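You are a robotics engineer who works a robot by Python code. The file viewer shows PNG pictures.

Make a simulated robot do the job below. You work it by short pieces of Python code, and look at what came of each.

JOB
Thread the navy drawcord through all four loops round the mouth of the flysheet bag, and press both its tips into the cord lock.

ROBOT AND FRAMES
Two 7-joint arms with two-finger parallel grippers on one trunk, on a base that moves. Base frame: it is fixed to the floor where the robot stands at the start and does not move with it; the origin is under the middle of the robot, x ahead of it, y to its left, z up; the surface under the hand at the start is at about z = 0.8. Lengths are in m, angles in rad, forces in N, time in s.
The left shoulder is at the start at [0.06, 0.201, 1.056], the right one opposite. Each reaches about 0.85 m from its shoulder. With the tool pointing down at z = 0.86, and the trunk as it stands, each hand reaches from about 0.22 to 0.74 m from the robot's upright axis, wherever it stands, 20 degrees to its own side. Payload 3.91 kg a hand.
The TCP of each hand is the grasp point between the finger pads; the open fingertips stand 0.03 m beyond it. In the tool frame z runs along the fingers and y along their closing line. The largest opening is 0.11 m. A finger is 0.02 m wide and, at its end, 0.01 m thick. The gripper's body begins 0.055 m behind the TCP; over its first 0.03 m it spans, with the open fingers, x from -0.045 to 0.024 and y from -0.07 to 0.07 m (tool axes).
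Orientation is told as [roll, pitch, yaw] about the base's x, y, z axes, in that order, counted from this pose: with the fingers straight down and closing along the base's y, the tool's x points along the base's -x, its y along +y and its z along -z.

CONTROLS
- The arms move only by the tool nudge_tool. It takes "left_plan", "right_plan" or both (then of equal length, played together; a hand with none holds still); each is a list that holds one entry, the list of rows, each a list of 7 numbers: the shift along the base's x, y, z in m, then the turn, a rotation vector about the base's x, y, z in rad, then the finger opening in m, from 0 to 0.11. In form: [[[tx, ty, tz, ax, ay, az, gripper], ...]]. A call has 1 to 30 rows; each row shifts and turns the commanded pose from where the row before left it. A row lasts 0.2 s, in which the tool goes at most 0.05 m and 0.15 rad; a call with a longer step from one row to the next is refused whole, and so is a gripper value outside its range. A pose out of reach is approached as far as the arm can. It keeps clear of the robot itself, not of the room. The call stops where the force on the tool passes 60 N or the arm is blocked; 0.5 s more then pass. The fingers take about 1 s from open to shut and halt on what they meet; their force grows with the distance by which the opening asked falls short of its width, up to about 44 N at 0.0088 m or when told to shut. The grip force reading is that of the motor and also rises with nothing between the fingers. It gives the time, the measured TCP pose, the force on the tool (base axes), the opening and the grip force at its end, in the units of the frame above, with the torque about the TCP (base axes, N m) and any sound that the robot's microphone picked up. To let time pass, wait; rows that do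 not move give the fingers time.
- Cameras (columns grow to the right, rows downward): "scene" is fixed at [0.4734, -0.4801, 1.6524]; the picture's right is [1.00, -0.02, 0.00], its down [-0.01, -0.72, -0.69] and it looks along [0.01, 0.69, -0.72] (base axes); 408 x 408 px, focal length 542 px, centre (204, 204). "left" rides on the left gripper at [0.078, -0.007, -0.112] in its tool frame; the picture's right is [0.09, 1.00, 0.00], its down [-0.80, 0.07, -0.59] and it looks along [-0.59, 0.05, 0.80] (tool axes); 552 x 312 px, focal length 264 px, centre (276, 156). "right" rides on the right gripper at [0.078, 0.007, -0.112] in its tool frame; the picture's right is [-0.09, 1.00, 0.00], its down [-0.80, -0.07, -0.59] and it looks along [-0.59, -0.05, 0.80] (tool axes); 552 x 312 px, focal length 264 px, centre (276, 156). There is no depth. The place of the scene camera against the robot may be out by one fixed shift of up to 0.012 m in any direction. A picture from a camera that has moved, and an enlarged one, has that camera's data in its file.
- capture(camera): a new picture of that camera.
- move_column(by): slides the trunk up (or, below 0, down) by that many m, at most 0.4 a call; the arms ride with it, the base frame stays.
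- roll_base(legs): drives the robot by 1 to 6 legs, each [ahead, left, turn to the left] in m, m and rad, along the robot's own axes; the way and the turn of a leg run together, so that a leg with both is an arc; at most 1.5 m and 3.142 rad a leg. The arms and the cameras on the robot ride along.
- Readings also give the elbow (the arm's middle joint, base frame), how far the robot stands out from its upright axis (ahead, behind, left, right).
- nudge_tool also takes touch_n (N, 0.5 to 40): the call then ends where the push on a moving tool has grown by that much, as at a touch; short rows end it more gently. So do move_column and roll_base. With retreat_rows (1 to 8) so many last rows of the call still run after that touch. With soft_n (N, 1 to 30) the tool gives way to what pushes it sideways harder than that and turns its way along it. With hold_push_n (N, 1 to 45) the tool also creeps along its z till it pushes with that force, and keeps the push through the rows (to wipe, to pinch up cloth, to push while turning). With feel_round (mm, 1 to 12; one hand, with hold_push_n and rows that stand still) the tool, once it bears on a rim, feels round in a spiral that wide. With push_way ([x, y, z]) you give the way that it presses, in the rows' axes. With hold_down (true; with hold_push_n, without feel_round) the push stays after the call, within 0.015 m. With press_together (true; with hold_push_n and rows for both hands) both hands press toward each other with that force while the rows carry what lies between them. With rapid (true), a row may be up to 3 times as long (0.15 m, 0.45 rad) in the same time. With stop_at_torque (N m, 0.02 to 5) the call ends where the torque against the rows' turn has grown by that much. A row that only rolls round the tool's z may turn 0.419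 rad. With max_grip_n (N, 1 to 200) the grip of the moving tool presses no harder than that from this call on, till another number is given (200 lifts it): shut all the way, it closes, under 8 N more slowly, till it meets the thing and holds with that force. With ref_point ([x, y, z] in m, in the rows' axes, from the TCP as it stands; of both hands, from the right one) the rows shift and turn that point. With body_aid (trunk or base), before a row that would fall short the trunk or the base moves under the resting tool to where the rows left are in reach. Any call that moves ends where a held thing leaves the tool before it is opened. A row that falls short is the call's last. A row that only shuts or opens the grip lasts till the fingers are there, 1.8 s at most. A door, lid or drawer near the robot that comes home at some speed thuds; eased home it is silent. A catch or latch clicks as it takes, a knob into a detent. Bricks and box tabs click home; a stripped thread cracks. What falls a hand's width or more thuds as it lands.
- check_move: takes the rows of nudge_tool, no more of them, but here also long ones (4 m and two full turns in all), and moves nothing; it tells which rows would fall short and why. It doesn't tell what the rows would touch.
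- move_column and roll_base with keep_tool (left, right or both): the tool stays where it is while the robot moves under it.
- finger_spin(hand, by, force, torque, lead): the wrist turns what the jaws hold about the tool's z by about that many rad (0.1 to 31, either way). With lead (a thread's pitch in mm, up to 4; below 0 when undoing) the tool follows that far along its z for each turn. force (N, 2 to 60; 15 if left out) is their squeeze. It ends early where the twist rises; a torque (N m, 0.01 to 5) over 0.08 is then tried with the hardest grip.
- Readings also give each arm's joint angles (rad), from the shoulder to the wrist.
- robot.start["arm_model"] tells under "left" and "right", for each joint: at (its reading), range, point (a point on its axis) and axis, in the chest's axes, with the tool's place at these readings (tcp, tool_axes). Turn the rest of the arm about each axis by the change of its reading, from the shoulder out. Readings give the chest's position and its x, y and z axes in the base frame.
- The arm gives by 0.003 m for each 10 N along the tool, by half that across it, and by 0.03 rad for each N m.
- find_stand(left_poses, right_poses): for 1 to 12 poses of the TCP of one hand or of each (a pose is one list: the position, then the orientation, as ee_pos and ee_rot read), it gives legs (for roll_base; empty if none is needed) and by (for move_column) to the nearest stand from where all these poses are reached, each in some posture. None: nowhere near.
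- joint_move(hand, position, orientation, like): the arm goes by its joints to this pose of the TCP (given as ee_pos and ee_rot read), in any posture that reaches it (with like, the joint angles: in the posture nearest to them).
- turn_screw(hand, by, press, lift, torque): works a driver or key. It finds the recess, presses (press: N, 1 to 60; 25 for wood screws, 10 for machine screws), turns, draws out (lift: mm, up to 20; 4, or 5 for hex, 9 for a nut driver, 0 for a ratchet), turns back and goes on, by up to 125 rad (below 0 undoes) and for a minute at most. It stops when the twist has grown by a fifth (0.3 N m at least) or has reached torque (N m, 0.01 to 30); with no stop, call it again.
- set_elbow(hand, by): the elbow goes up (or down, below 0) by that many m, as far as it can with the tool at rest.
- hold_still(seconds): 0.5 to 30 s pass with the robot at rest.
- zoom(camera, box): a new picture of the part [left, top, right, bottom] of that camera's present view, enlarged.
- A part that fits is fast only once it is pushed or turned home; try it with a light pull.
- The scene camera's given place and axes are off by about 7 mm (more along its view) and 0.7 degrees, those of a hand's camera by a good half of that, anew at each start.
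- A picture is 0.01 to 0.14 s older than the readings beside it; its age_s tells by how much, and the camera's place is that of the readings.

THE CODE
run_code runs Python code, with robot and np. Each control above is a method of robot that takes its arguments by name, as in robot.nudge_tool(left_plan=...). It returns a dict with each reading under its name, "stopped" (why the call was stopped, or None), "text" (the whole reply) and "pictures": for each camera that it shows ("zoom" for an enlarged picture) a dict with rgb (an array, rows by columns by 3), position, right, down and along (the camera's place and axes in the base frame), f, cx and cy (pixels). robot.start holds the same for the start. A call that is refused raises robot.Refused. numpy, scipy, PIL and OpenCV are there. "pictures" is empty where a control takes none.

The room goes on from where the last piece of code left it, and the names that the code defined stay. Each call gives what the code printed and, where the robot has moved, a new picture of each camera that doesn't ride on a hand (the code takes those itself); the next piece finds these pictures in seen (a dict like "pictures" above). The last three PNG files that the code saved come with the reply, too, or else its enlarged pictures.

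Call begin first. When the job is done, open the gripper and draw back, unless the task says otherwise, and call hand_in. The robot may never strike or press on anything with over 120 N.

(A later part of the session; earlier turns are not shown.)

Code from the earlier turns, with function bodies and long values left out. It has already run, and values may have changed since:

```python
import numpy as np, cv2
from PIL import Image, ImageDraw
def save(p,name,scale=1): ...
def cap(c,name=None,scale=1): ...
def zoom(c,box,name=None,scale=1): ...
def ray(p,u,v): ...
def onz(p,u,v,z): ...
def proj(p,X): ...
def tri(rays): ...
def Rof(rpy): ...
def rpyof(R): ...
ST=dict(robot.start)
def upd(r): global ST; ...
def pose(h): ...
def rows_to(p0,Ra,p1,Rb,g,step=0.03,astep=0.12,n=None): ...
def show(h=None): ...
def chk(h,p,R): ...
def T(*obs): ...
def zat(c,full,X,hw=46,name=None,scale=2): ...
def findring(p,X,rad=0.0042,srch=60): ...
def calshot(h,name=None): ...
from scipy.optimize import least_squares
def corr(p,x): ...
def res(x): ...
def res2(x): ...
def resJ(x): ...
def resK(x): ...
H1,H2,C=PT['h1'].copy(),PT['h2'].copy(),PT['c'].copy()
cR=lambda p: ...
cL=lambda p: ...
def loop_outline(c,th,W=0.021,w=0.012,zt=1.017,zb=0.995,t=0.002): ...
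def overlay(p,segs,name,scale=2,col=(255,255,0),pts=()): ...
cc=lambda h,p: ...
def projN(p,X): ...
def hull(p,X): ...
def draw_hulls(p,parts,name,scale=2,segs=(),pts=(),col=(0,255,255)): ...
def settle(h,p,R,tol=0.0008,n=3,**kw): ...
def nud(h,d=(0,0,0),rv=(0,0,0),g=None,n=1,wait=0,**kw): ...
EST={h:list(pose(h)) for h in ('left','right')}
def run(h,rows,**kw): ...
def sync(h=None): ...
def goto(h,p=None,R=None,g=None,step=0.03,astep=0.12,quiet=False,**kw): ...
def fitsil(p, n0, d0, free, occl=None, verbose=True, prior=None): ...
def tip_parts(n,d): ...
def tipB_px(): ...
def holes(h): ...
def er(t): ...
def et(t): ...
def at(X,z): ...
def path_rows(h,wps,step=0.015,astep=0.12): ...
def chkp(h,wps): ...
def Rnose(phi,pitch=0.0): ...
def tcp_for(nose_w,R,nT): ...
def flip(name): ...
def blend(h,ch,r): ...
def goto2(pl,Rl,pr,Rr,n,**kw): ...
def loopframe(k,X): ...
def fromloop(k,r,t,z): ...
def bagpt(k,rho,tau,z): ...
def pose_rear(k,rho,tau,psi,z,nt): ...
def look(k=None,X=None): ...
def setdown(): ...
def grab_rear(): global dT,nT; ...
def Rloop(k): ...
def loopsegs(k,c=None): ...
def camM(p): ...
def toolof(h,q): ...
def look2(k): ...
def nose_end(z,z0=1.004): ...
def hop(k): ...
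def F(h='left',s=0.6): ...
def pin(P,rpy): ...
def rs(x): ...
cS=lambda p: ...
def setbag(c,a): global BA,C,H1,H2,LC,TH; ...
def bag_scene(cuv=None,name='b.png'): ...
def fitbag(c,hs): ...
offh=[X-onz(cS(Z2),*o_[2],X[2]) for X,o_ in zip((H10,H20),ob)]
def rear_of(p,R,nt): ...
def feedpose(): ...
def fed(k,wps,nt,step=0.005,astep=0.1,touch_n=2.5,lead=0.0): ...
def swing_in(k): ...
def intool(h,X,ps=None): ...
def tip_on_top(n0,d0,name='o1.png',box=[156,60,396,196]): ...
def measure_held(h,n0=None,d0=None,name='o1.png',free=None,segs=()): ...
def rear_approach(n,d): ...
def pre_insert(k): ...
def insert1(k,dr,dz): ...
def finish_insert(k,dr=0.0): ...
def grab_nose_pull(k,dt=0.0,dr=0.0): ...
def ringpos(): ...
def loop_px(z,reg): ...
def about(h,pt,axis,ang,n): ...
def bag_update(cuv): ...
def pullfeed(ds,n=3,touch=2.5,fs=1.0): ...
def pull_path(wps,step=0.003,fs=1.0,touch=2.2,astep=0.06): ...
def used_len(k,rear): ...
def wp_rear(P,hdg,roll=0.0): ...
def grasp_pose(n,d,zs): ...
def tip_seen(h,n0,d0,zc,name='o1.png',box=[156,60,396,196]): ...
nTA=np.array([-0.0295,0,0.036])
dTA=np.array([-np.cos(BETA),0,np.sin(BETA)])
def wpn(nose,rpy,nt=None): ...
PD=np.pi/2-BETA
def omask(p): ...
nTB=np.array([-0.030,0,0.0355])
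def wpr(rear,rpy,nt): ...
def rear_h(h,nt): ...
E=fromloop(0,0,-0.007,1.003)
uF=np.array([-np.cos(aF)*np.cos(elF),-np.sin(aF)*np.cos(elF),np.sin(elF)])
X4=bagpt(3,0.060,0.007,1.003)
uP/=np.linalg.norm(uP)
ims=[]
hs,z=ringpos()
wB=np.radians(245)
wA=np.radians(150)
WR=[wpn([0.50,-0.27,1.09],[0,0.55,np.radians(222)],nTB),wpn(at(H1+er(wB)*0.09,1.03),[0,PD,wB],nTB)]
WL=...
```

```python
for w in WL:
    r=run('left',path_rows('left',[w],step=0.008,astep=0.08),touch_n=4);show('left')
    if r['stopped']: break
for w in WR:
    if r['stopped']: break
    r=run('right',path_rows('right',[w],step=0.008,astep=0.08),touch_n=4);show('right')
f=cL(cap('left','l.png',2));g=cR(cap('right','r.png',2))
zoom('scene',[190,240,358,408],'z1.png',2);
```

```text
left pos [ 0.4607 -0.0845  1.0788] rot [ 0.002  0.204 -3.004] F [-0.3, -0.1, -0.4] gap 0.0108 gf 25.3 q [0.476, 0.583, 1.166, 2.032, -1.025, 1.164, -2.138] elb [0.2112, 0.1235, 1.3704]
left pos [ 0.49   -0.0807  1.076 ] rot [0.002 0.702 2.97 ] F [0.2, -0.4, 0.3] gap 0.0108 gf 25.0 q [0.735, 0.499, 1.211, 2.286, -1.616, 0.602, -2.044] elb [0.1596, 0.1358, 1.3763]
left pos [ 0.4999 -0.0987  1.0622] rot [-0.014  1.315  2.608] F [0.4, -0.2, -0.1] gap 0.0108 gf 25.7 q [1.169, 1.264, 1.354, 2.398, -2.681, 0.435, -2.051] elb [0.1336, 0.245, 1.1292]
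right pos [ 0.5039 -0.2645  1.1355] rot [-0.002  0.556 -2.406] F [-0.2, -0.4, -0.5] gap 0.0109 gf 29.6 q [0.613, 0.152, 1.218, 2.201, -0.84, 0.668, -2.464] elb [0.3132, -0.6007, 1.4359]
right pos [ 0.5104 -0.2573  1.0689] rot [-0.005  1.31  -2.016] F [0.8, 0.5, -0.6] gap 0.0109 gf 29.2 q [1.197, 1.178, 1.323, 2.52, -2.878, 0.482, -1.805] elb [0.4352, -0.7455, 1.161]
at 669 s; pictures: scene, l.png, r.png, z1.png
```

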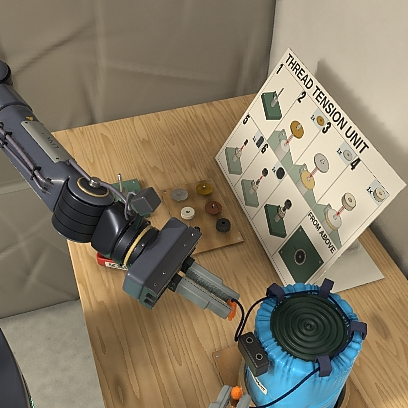

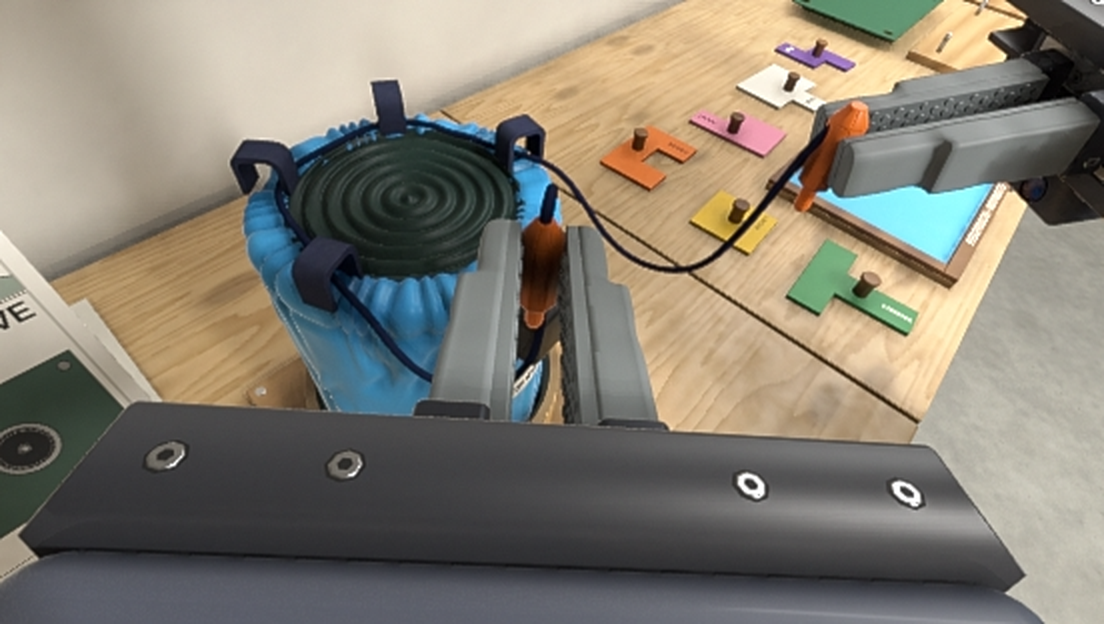

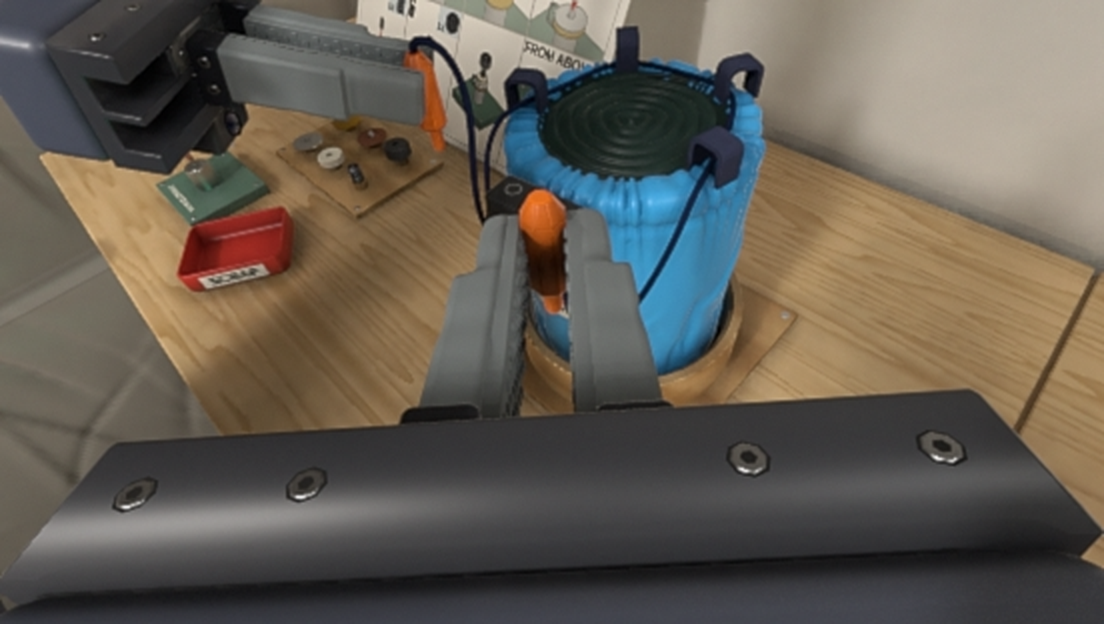

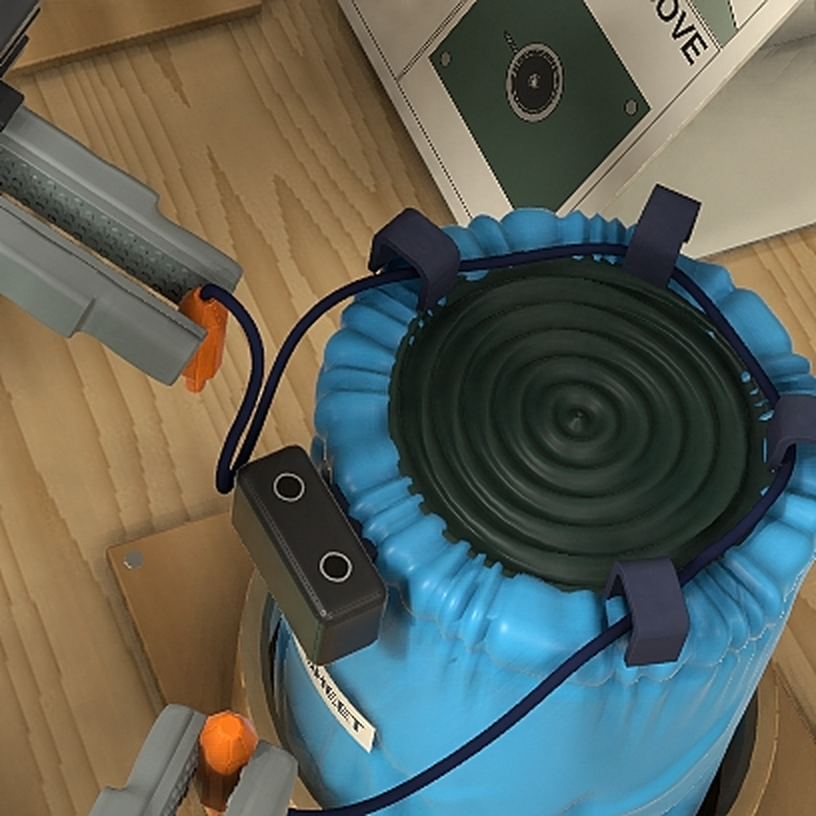

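```python
RA=[0,PD,wA]
W=[wpn([0.54,-0.09,1.09],RA),wpn([0.60,-0.095,1.10],RA),wpn([0.61,-0.105,1.06],RA),wpn([0.585,-0.115,1.03],RA),wpn(at(H2,1.018),RA),wpn(at(H2,1.007),RA)]
print(chkp('left',W))
r=run('left',path_rows('left',W,step=0.007),touch_n=3);show('left')
def view3(h,Hh,tag=''):
    o='right' if h=='left' else 'left'
    f=cc(h,cap(h));z1=cc(h,zat(h,f,Hh+[0,0,0.006],46,'z0.png'))
    g=cc(o,cap(o));z2=cc(o,zat(o,g,Hh+[0,0,0.012],60,'z1.png'))
    z3=cS(zoom('scene',[225,290,305,370],'z2.png',2));return z1,z2,z3
z1,z2,z3=view3('left',H2)
```

```text
every row is in reach
left pos [ 0.5254 -0.1157  1.0451] rot [-0.011  1.311  2.61 ] F [0.7, 0.9, 0.2] gap 0.0108 gf 25.5 q [1.086, 1.44, 1.346, 2.327, -2.625, 0.532, -2.225] elb [0.1714, 0.2321, 1.0704]
at 680 s; pictures: scene, z0.png, z1.png, z2.png
```

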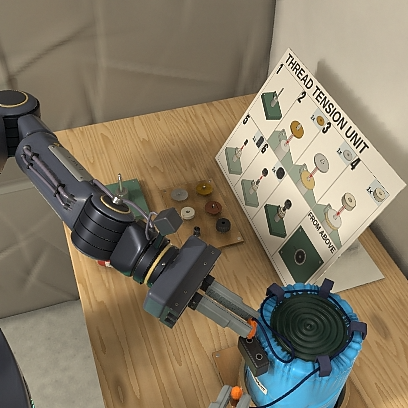

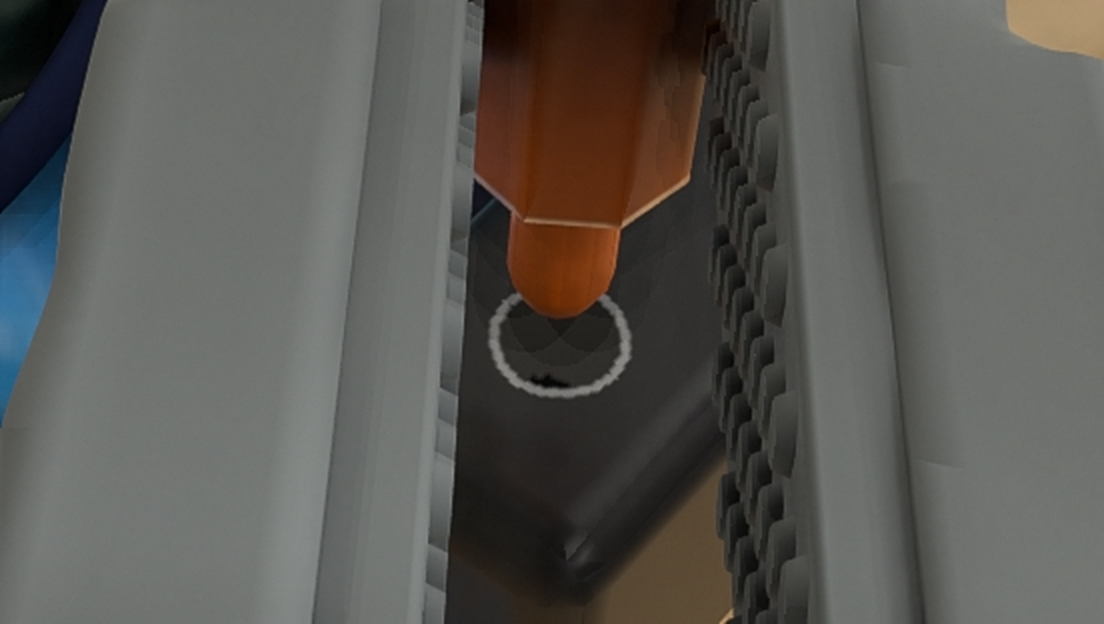

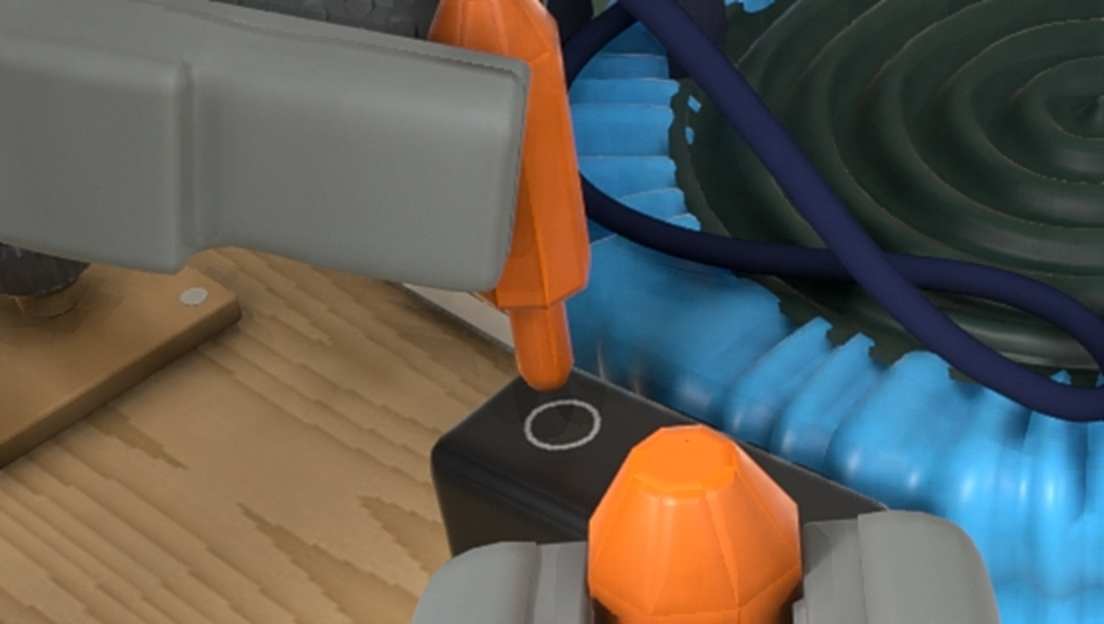

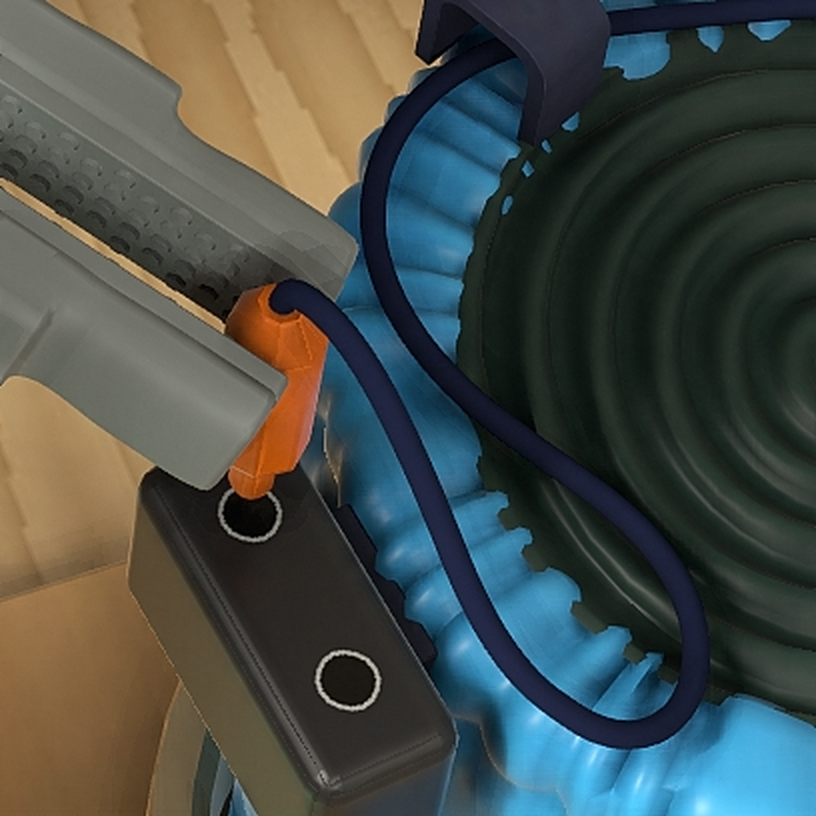

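```python
def rel(Hh,views):
    def r_(x): return np.concatenate([((proj(p,Hh+x)-proj(p,Hh))*2-(np.array(a)-np.array(b)))/p['f']*np.linalg.norm(Hh-p['position'])/2*1000 for p,a,b in views])
    o=least_squares(r_,np.array([0,0,0.008]),x_scale=0.001);return o.x,o.fun
dn,e=rel(H2,[(z1,(562,265),(560,340)),(z2,(545,363),(563,425)),(z3,(250,479),(250,513))]);print(dn*1000,e.round(2))
def shifted(p,Hh,uv):
    q=dict(p);d=np.array(uv)/2-proj(p,Hh);q['cx']=p['cx']+d[0];q['cy']=p['cy']+d[1];return q
nose=H2+dn-[0,0,0.0028]
for i,(p,uv) in enumerate([(z1,(560,340)),(z2,(563,425)),(z3,(250,513))]):
    draw_hulls(shifted(p,H2,uv),tip_parts(nose,np.array([0,0,-1.])),f'o{i}.png')
print(EST['left'][1]@dTA)
```

```text
[-0.4839  0.5723  7.8686] [ 0.12  0.14  0.1  -0.05  0.05 -0.08]
[ 0.0021  0.001  -1.    ]
at 680 s; pictures: o0.png, o1.png, o2.png
```

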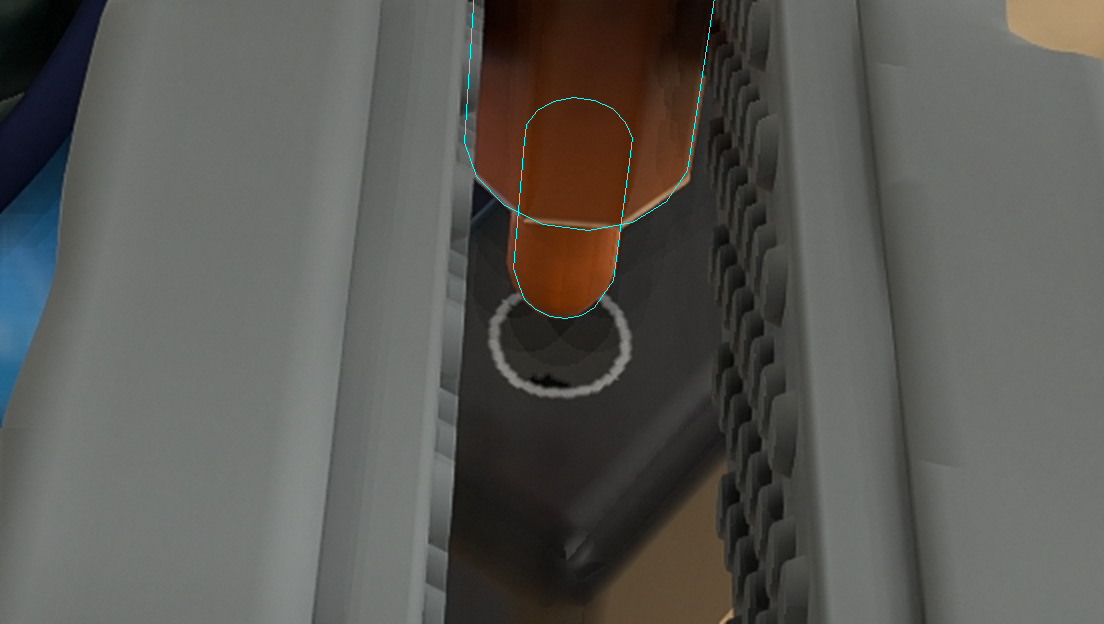

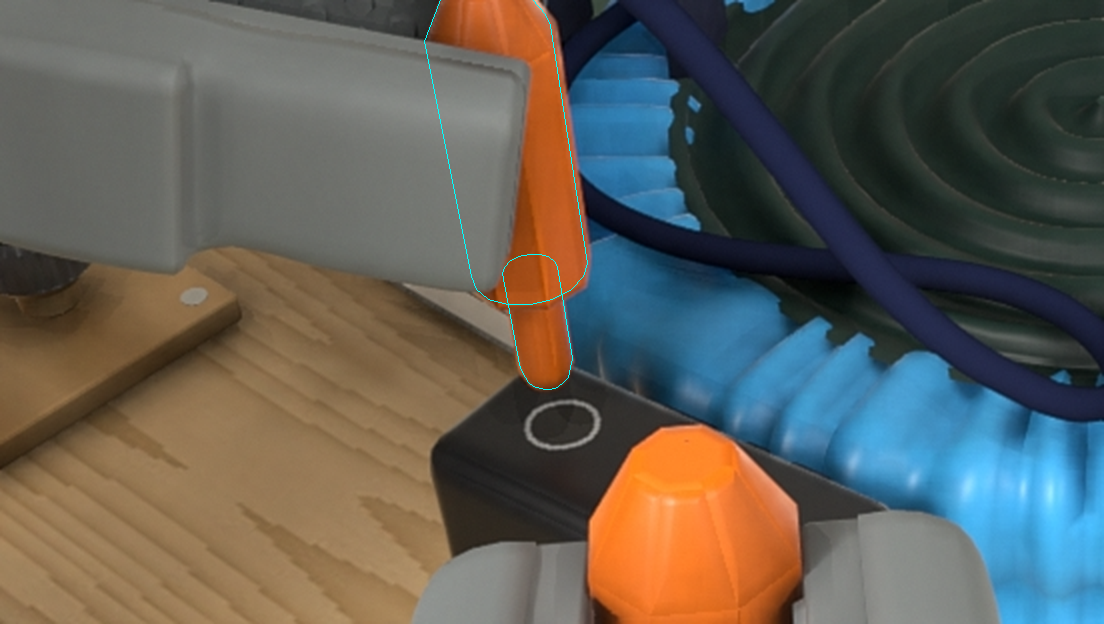

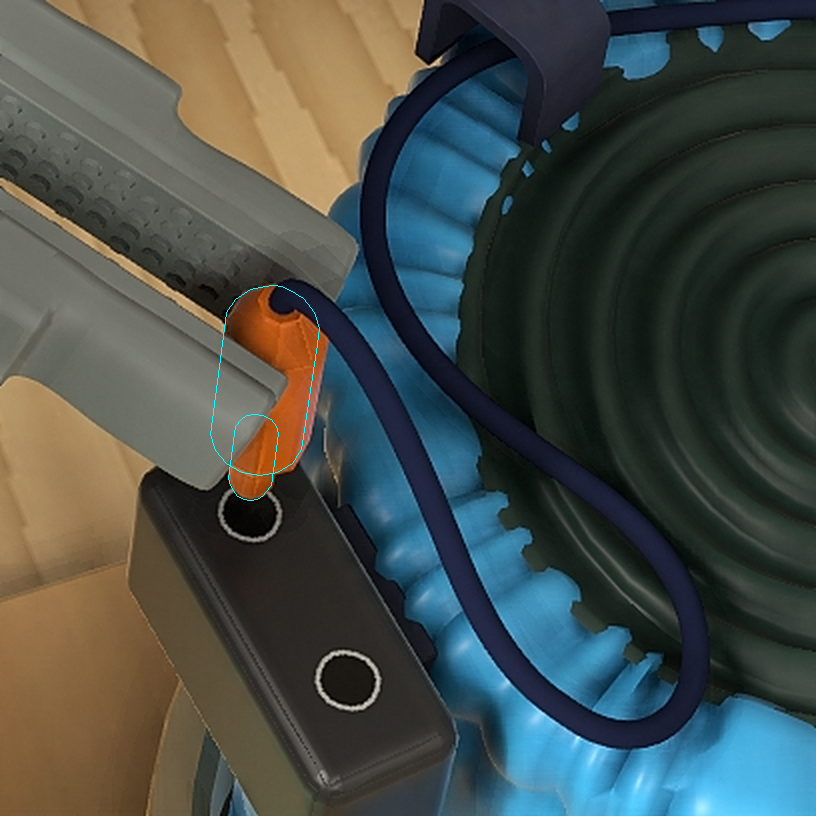

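```python
nud('left',(0.0005,-0.0006,0),g=0.0,wait=2,max_grip_n=200);z_hover=EST['left'][0][2]
r=nud('left',(0,0,-0.021),n=21,touch_n=4);print(r['text']);print('went down',z_hover-r['left_ee_pos'][2])
z1,z2,z3=view3('left',H2)
```

```text
STOPPED stopped in row 13 (left hand): the force on the tool changed by as much as was asked; the commanded pose now lies on the row's line, as far along as the tool got
time_s: 683.9
left_ee_pos: [0.5267, -0.1163, 1.0329]
left_ee_rot: [-0.001, 1.31, 2.617]
left_wrist_force: [0.1, -0.4, -2.8]
left_moment: [0.01, 0.05, 0.0]
left_finger_gap: 0.0108
left_grasp_force: 43.8
left_joint angles: [1.107, 1.518, 1.333, 2.318, -2.613, 0.548, -2.316]
left_elbow: [0.1626, 0.2294, 1.0498]
right_ee_pos: [0.5105, -0.2574, 1.069]
right_ee_rot: [-0.007, 1.31, -2.019]
right_wrist_force: [0.3, 0.1, 0.0]
right_moment: [-0.02, 0.01, 0.0]
right_finger_gap: 0.0109
right_grasp_force: 29.1
right_joint angles: [1.197, 1.175, 1.332, 2.522, -2.864, 0.483, -1.81]
right_elbow: [0.437, -0.745, 1.1576]
left joints allow a turn about the tool's z of: [1.047, -5.934]
trunk travel left (down, up): [-0.581, 0.009]
robot x, y, heading: [0.1111, -0.3064, 0.304]
stands out: [0.485, 0.287, 0.56, 0.583]
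chest position: [0.1126, -0.3039, 1.1363]
chest axes: [[0.9531, 0.3026, -0.0016], [-0.3026, 0.9531, 0.0001], [0.0016, 0.0004, 1.0]]
stopped in row 13 (left hand): the force on the tool changed by as much as was asked; the commanded pose now lies on the row's line, as far along as the tool got
went down 0.011797941679774437
at 684 s; pictures: scene, z0.png, z1.png, z2.png
```

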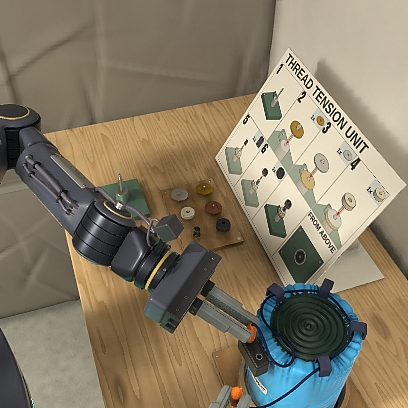

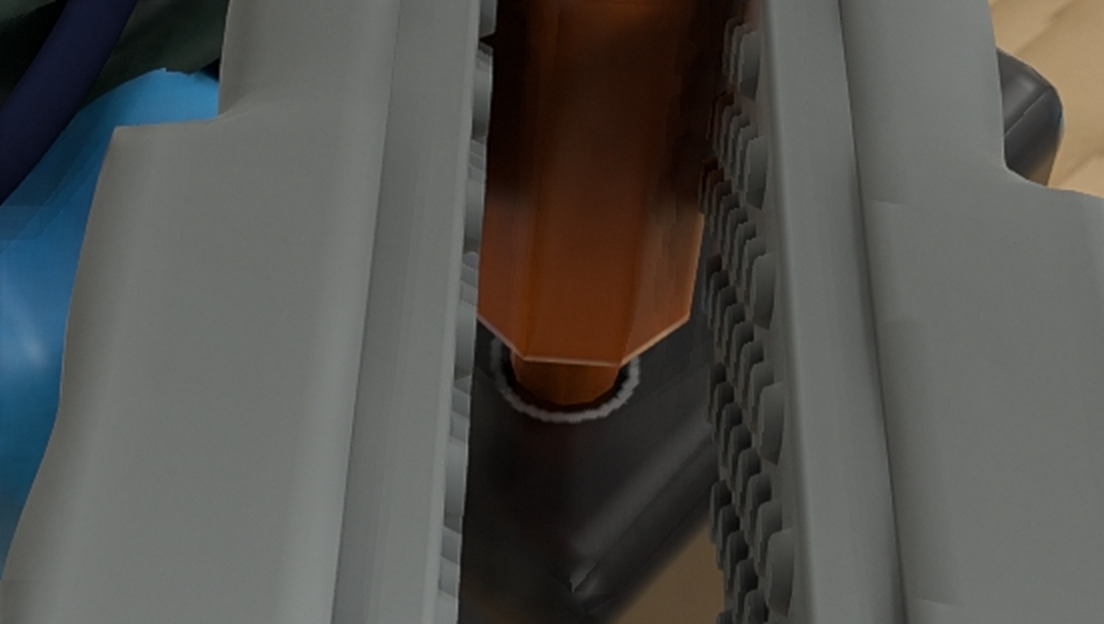

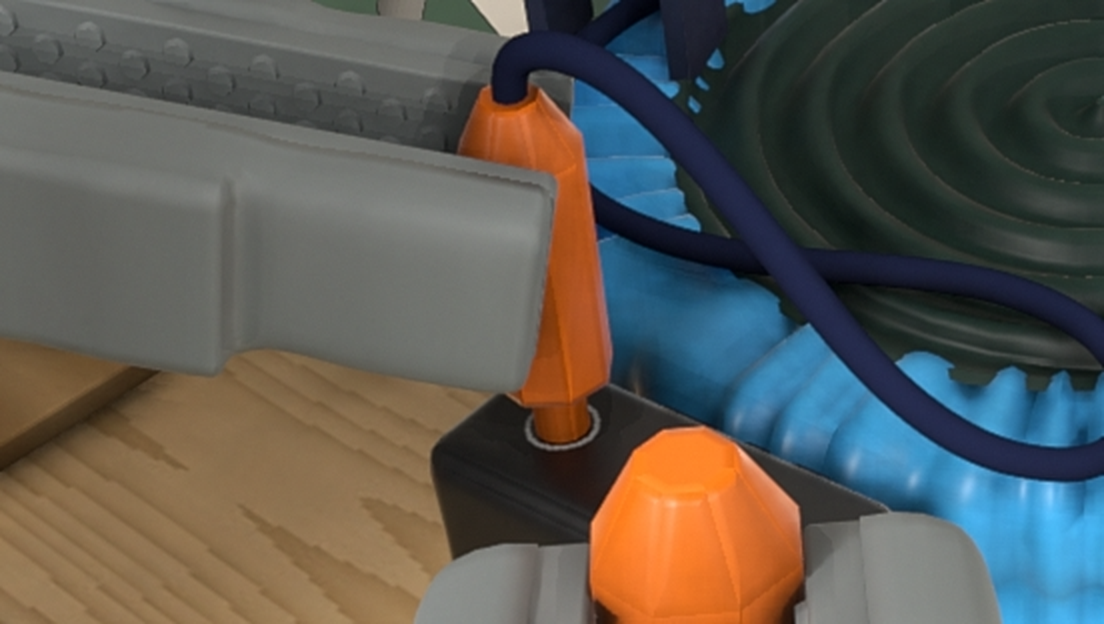

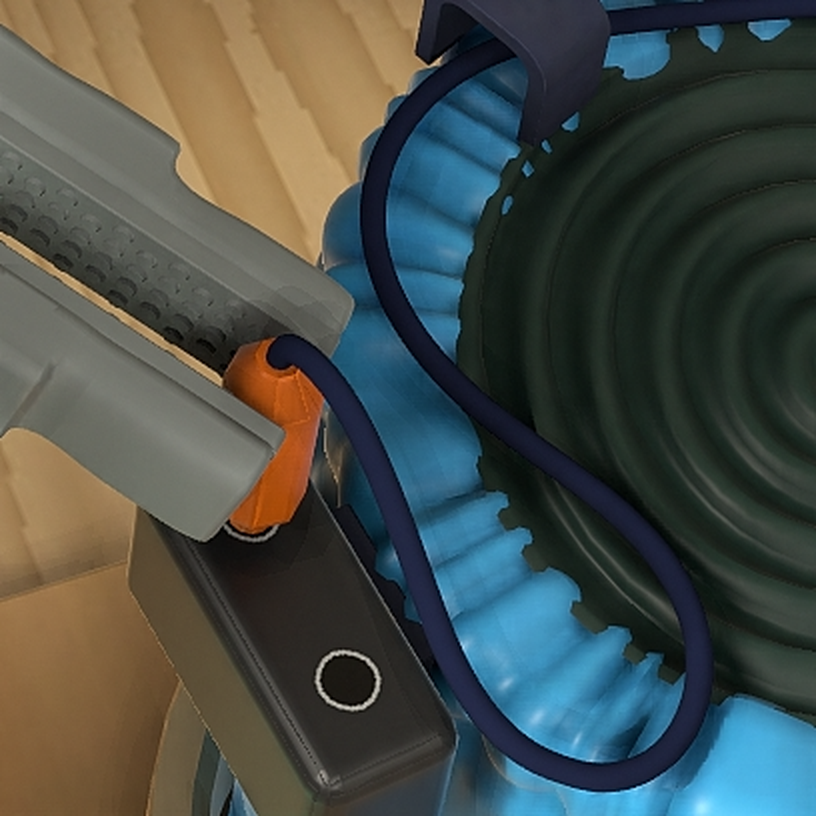

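```python
def press(h,steps,fmax=25):
    for i in range(steps):
        r=nud(h,(0,0,-0.0015),n=3,wait=2,touch_n=18)
        f=np.array(r[h+'_wrist_force']);print(i,r[h+'_ee_pos'],f,r[h+'_moment'],r[h+'_finger_gap'])
        if r['stopped'] or f[2]>fmax or np.hypot(f[0],f[1])>10: break
    return r
r=press('left',7,22);print(r['text'][-400:])
z1,z2,z3=view3('left',H2)
```

```text
0 [0.5265, -0.1164, 1.0332] [0.  1.3 2.6] [0.04, -0.07, 0.03] 0.0108
1 [0.5261, -0.1157, 1.0319] [0.3 2.1 3.4] [0.04, -0.05, 0.02] 0.0108
2 [0.5271, -0.1156, 1.0314] [0.6 2.3 4.2] [0.04, -0.12, 0.03] 0.0108
3 [0.5268, -0.1161, 1.0309] [0.6 1.3 5.6] [-0.04, -0.16, 0.03] 0.0108
4 [0.5257, -0.1166, 1.0299] [0.9 1.1 7.6] [-0.05, -0.18, 0.01] 0.0108
5 [0.5256, -0.1167, 1.0294] [1.9 3.1 8.8] [-0.01, -0.23, 0.08] 0.0108
6 [0.526, -0.1165, 1.0273] [1.8 1.8 7.8] [-0.06, -0.2, 0.06] 0.0108
76, 1.332, 2.52, -2.864, 0.482, -1.81]
right_elbow: [0.437, -0.745, 1.1576]
left joints allow a turn about the tool's z of: [0.873, -5.934]
trunk travel left (down, up): [-0.581, 0.009]
robot x, y, heading: [0.1111, -0.3064, 0.304]
stands out: [0.484, 0.287, 0.56, 0.583]
chest position: [0.1121, -0.3039, 1.1364]
chest axes: [[0.9531, 0.3026, -0.0012], [-0.3026, 0.9531, 0.0], [0.0012, 0.0004, 1.0]]
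at 692 s; pictures: scene, z0.png, z1.png, z2.png
```

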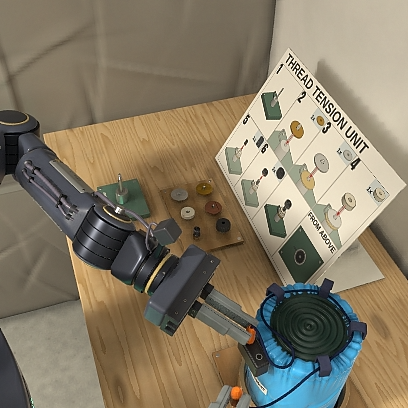

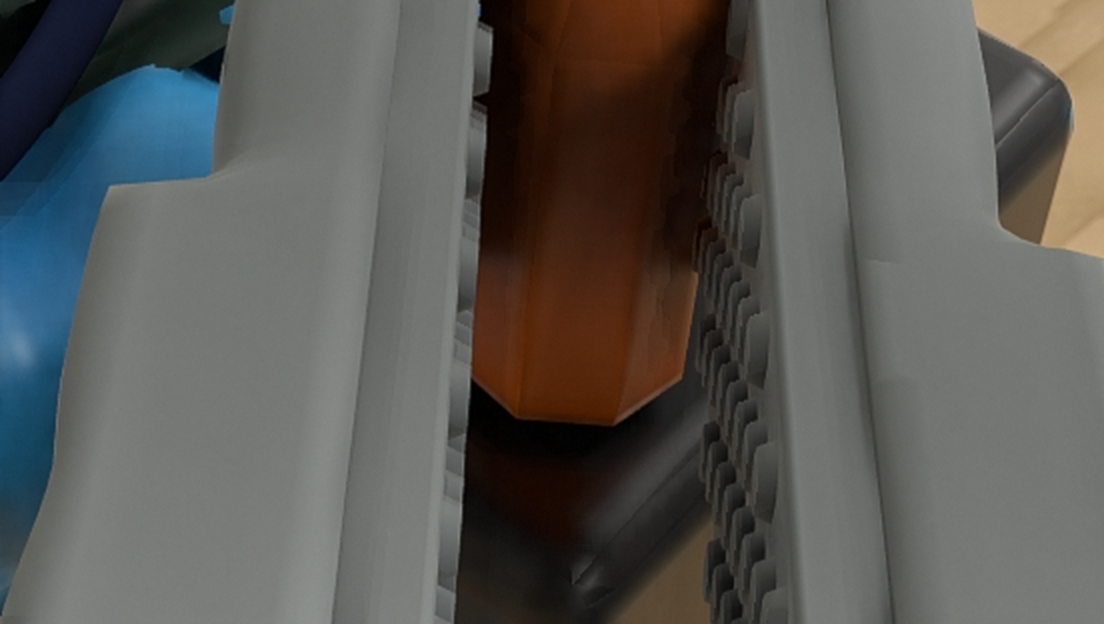

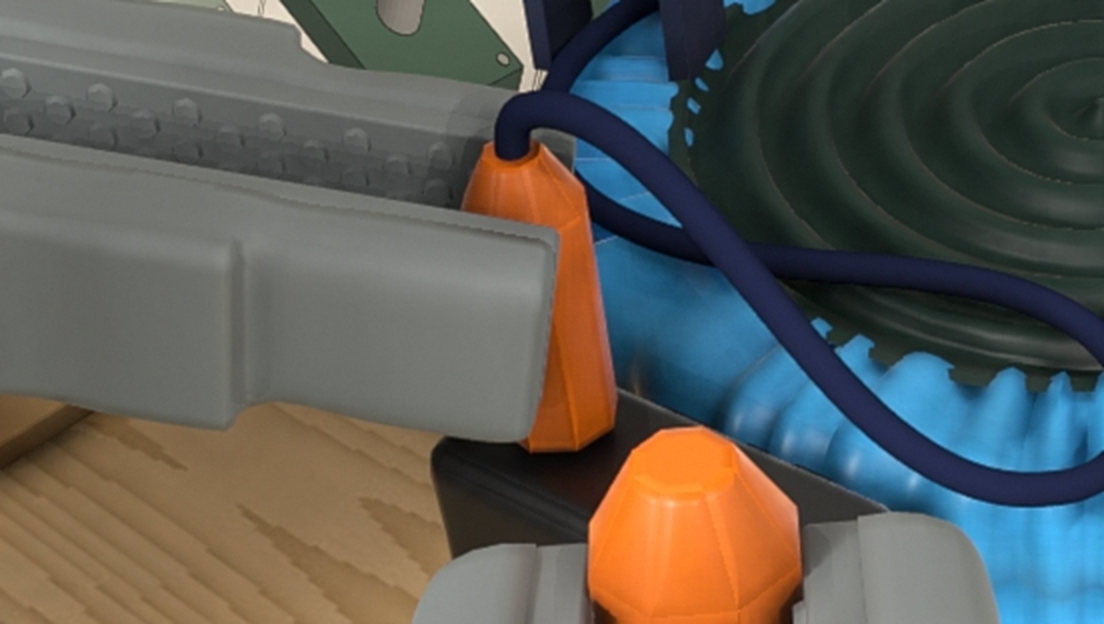

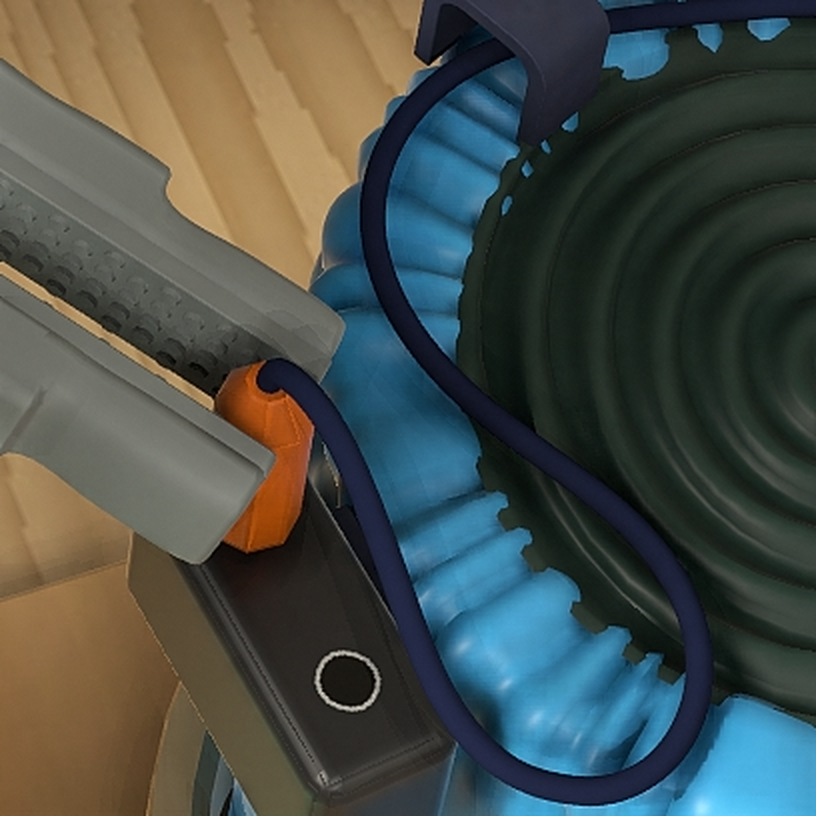

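```python
nud('left',(0.0003,0.0003,0))
r=press('left',7,17);print(r['text'][-300:])
z1,z2,z3=view3('left',H2)
```

```text
! heard: snap
0 [0.5252, -0.116, 1.027] [1.1 2.1 7.8] [-0.09, -0.16, 0.08] 0.0108
1 [0.5257, -0.1155, 1.025] [0.7 1.1 9.2] [-0.02, -0.22, 0.0] 0.0108
2 [0.5255, -0.1155, 1.0248] [ 1.7  2.3 13.8] [-0.16, -0.26, 0.09] 0.0108
3 [0.5255, -0.1154, 1.0248] [-0.7  2.  17.3] [-0.18, -0.3, 0.07] 0.0108
out the tool's z of: [0.873, -5.934]
trunk travel left (down, up): [-0.581, 0.009]
robot x, y, heading: [0.1111, -0.3064, 0.304]
stands out: [0.484, 0.287, 0.56, 0.583]
chest position: [0.1123, -0.3047, 1.135]
chest axes: [[0.9531, 0.3027, -0.0006], [-0.3027, 0.9531, -0.0001], [0.0006, 0.0003, 1.0]]
at 698 s; pictures: scene, z0.png, z1.png, z2.png
```

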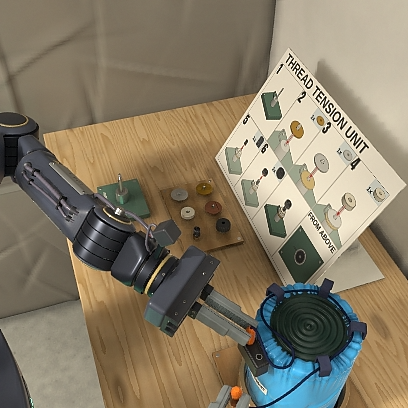

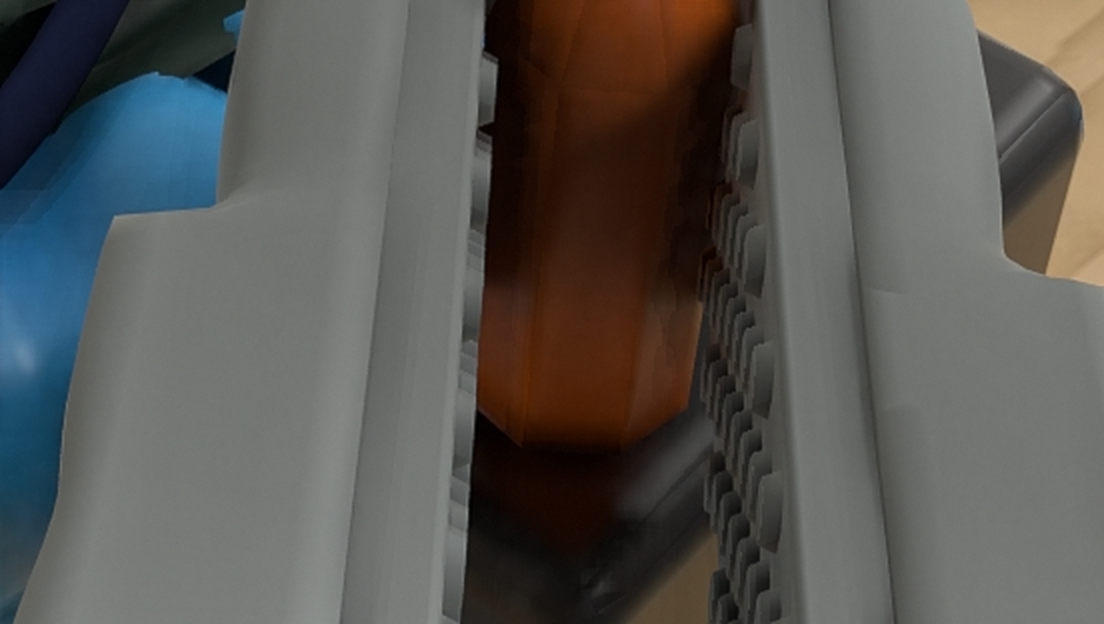

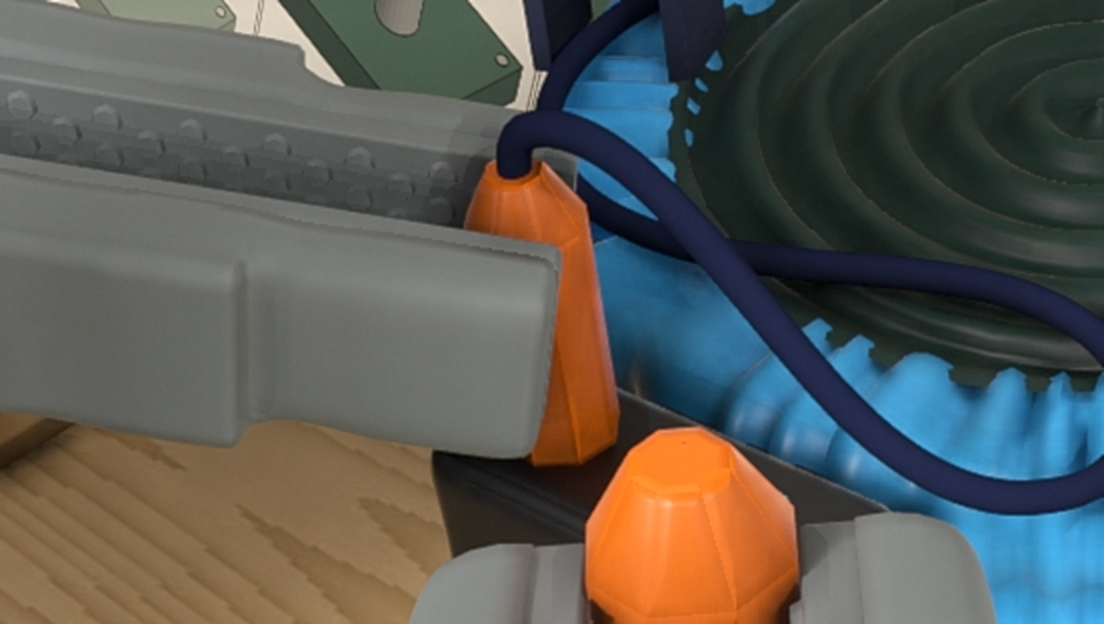

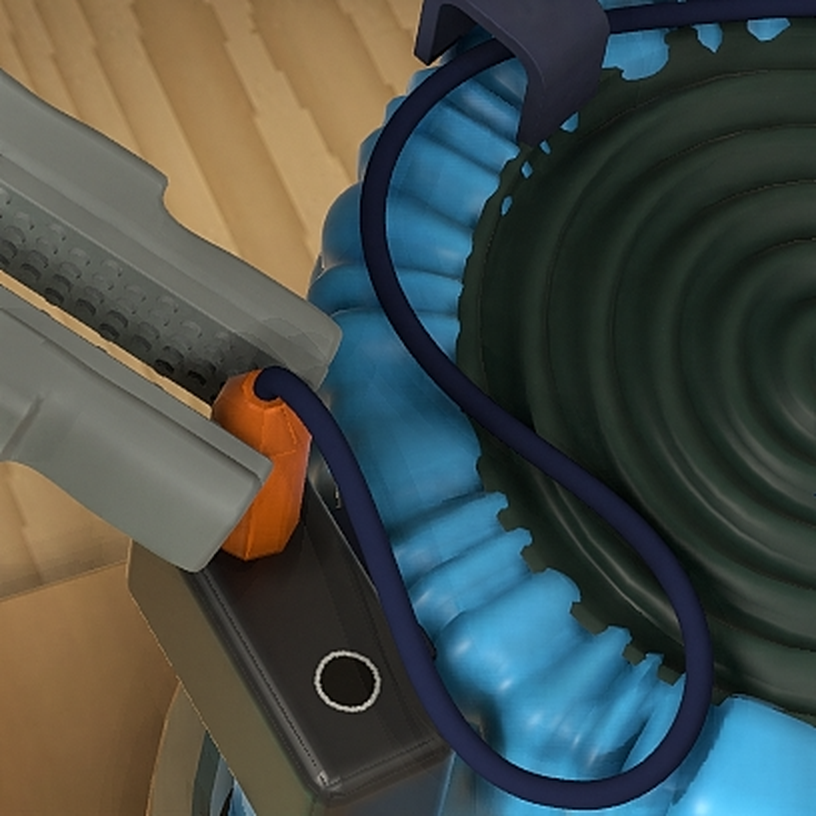

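```python
def unload(h,target):
    for i in range(10):
        f=F(h,0.6);print(' F',f,ST[h+'_ee_pos'])
        e=f[2]-target
        if abs(e)<0.9: break
        nud(h,(np.clip(f[0],-3,3)*0.0001,np.clip(f[1],-3,3)*0.0001,np.clip(e/3500,-0.002,0.002)),n=2)
unload('left',-3.0)
zoom('right',[200,40,320,108],'z0.png',2)
unload('left',0.5)
nud('left',g=0.024,wait=4);sync('left');show('left')
zt=EST['left'][1][:,2]
nud('left',-zt*0.03,n=8,touch_n=3);nud('left',-zt*0.05,n=4,g=0.05);show('left')
cap('right','r.png',2);zoom('scene',[225,290,305,370],'z2.png',2);
```

```text
F [-0.3  2.5 15.7] [0.5255, -0.1154, 1.0248]
 F [-0.7  1.3 10.7] [0.5258, -0.1155, 1.025]
 F [-0.3  0.1  9.1] [0.526, -0.1154, 1.0251]
 F [1.  1.3 4. ] [0.526, -0.1156, 1.0252]
  (estimate reset: off by [ 0.3 -0.3 -4.1] [0.004 0.011 0.   ] )
 F [ 0.3 -0.4 -2.2] [0.5257, -0.1169, 1.0245]
 F [-0.1 -1.3 -2.8] [0.5257, -0.1169, 1.0245]
 F [ 0.2 -0.2 -1.8] [0.5257, -0.1168, 1.0245]
 F [-0.5 -0.3  1.8] [0.5256, -0.1168, 1.0245]
 F [-1.3 -0.6  2. ] [0.5256, -0.1168, 1.0245]
 F [-0.4 -0.5  2.2] [0.5256, -0.1168, 1.0245]
 F [ 0.7 -0.5 -1.1] [0.5257, -0.1168, 1.0245]
 F [-0.2 -0.6 -2.9] [0.5257, -0.1168, 1.0245]
 F [0.3 0.1 2.1] [0.5256, -0.1168, 1.0245]
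 F [0.  0.5 2.2] [0.5256, -0.1168, 1.0245]
 F [0.6 0.  2.9] [0.5256, -0.1168, 1.0245]
left pos [ 0.5264 -0.1178  1.0258] rot [-0.006  1.308  2.612] F [0.9, 0.5, -0.3] gap 0.0239 gf 0.0 q [1.112, 1.531, 1.312, 2.311, -2.634, 0.536, -2.318] elb [0.1644, 0.2244, 1.0472]
left pos [ 0.4589 -0.0773  1.0455] rot [-0.002  1.305  2.617] F [0.7, 0.4, 0.7] gap 0.0496 gf 0.0 q [1.389, 1.318, 1.361, 2.471, -2.529, 0.351, -2.321] elb [0.0651, 0.2387, 1.106]
at 719 s; pictures: scene, z0.png, r.png, z2.png
```

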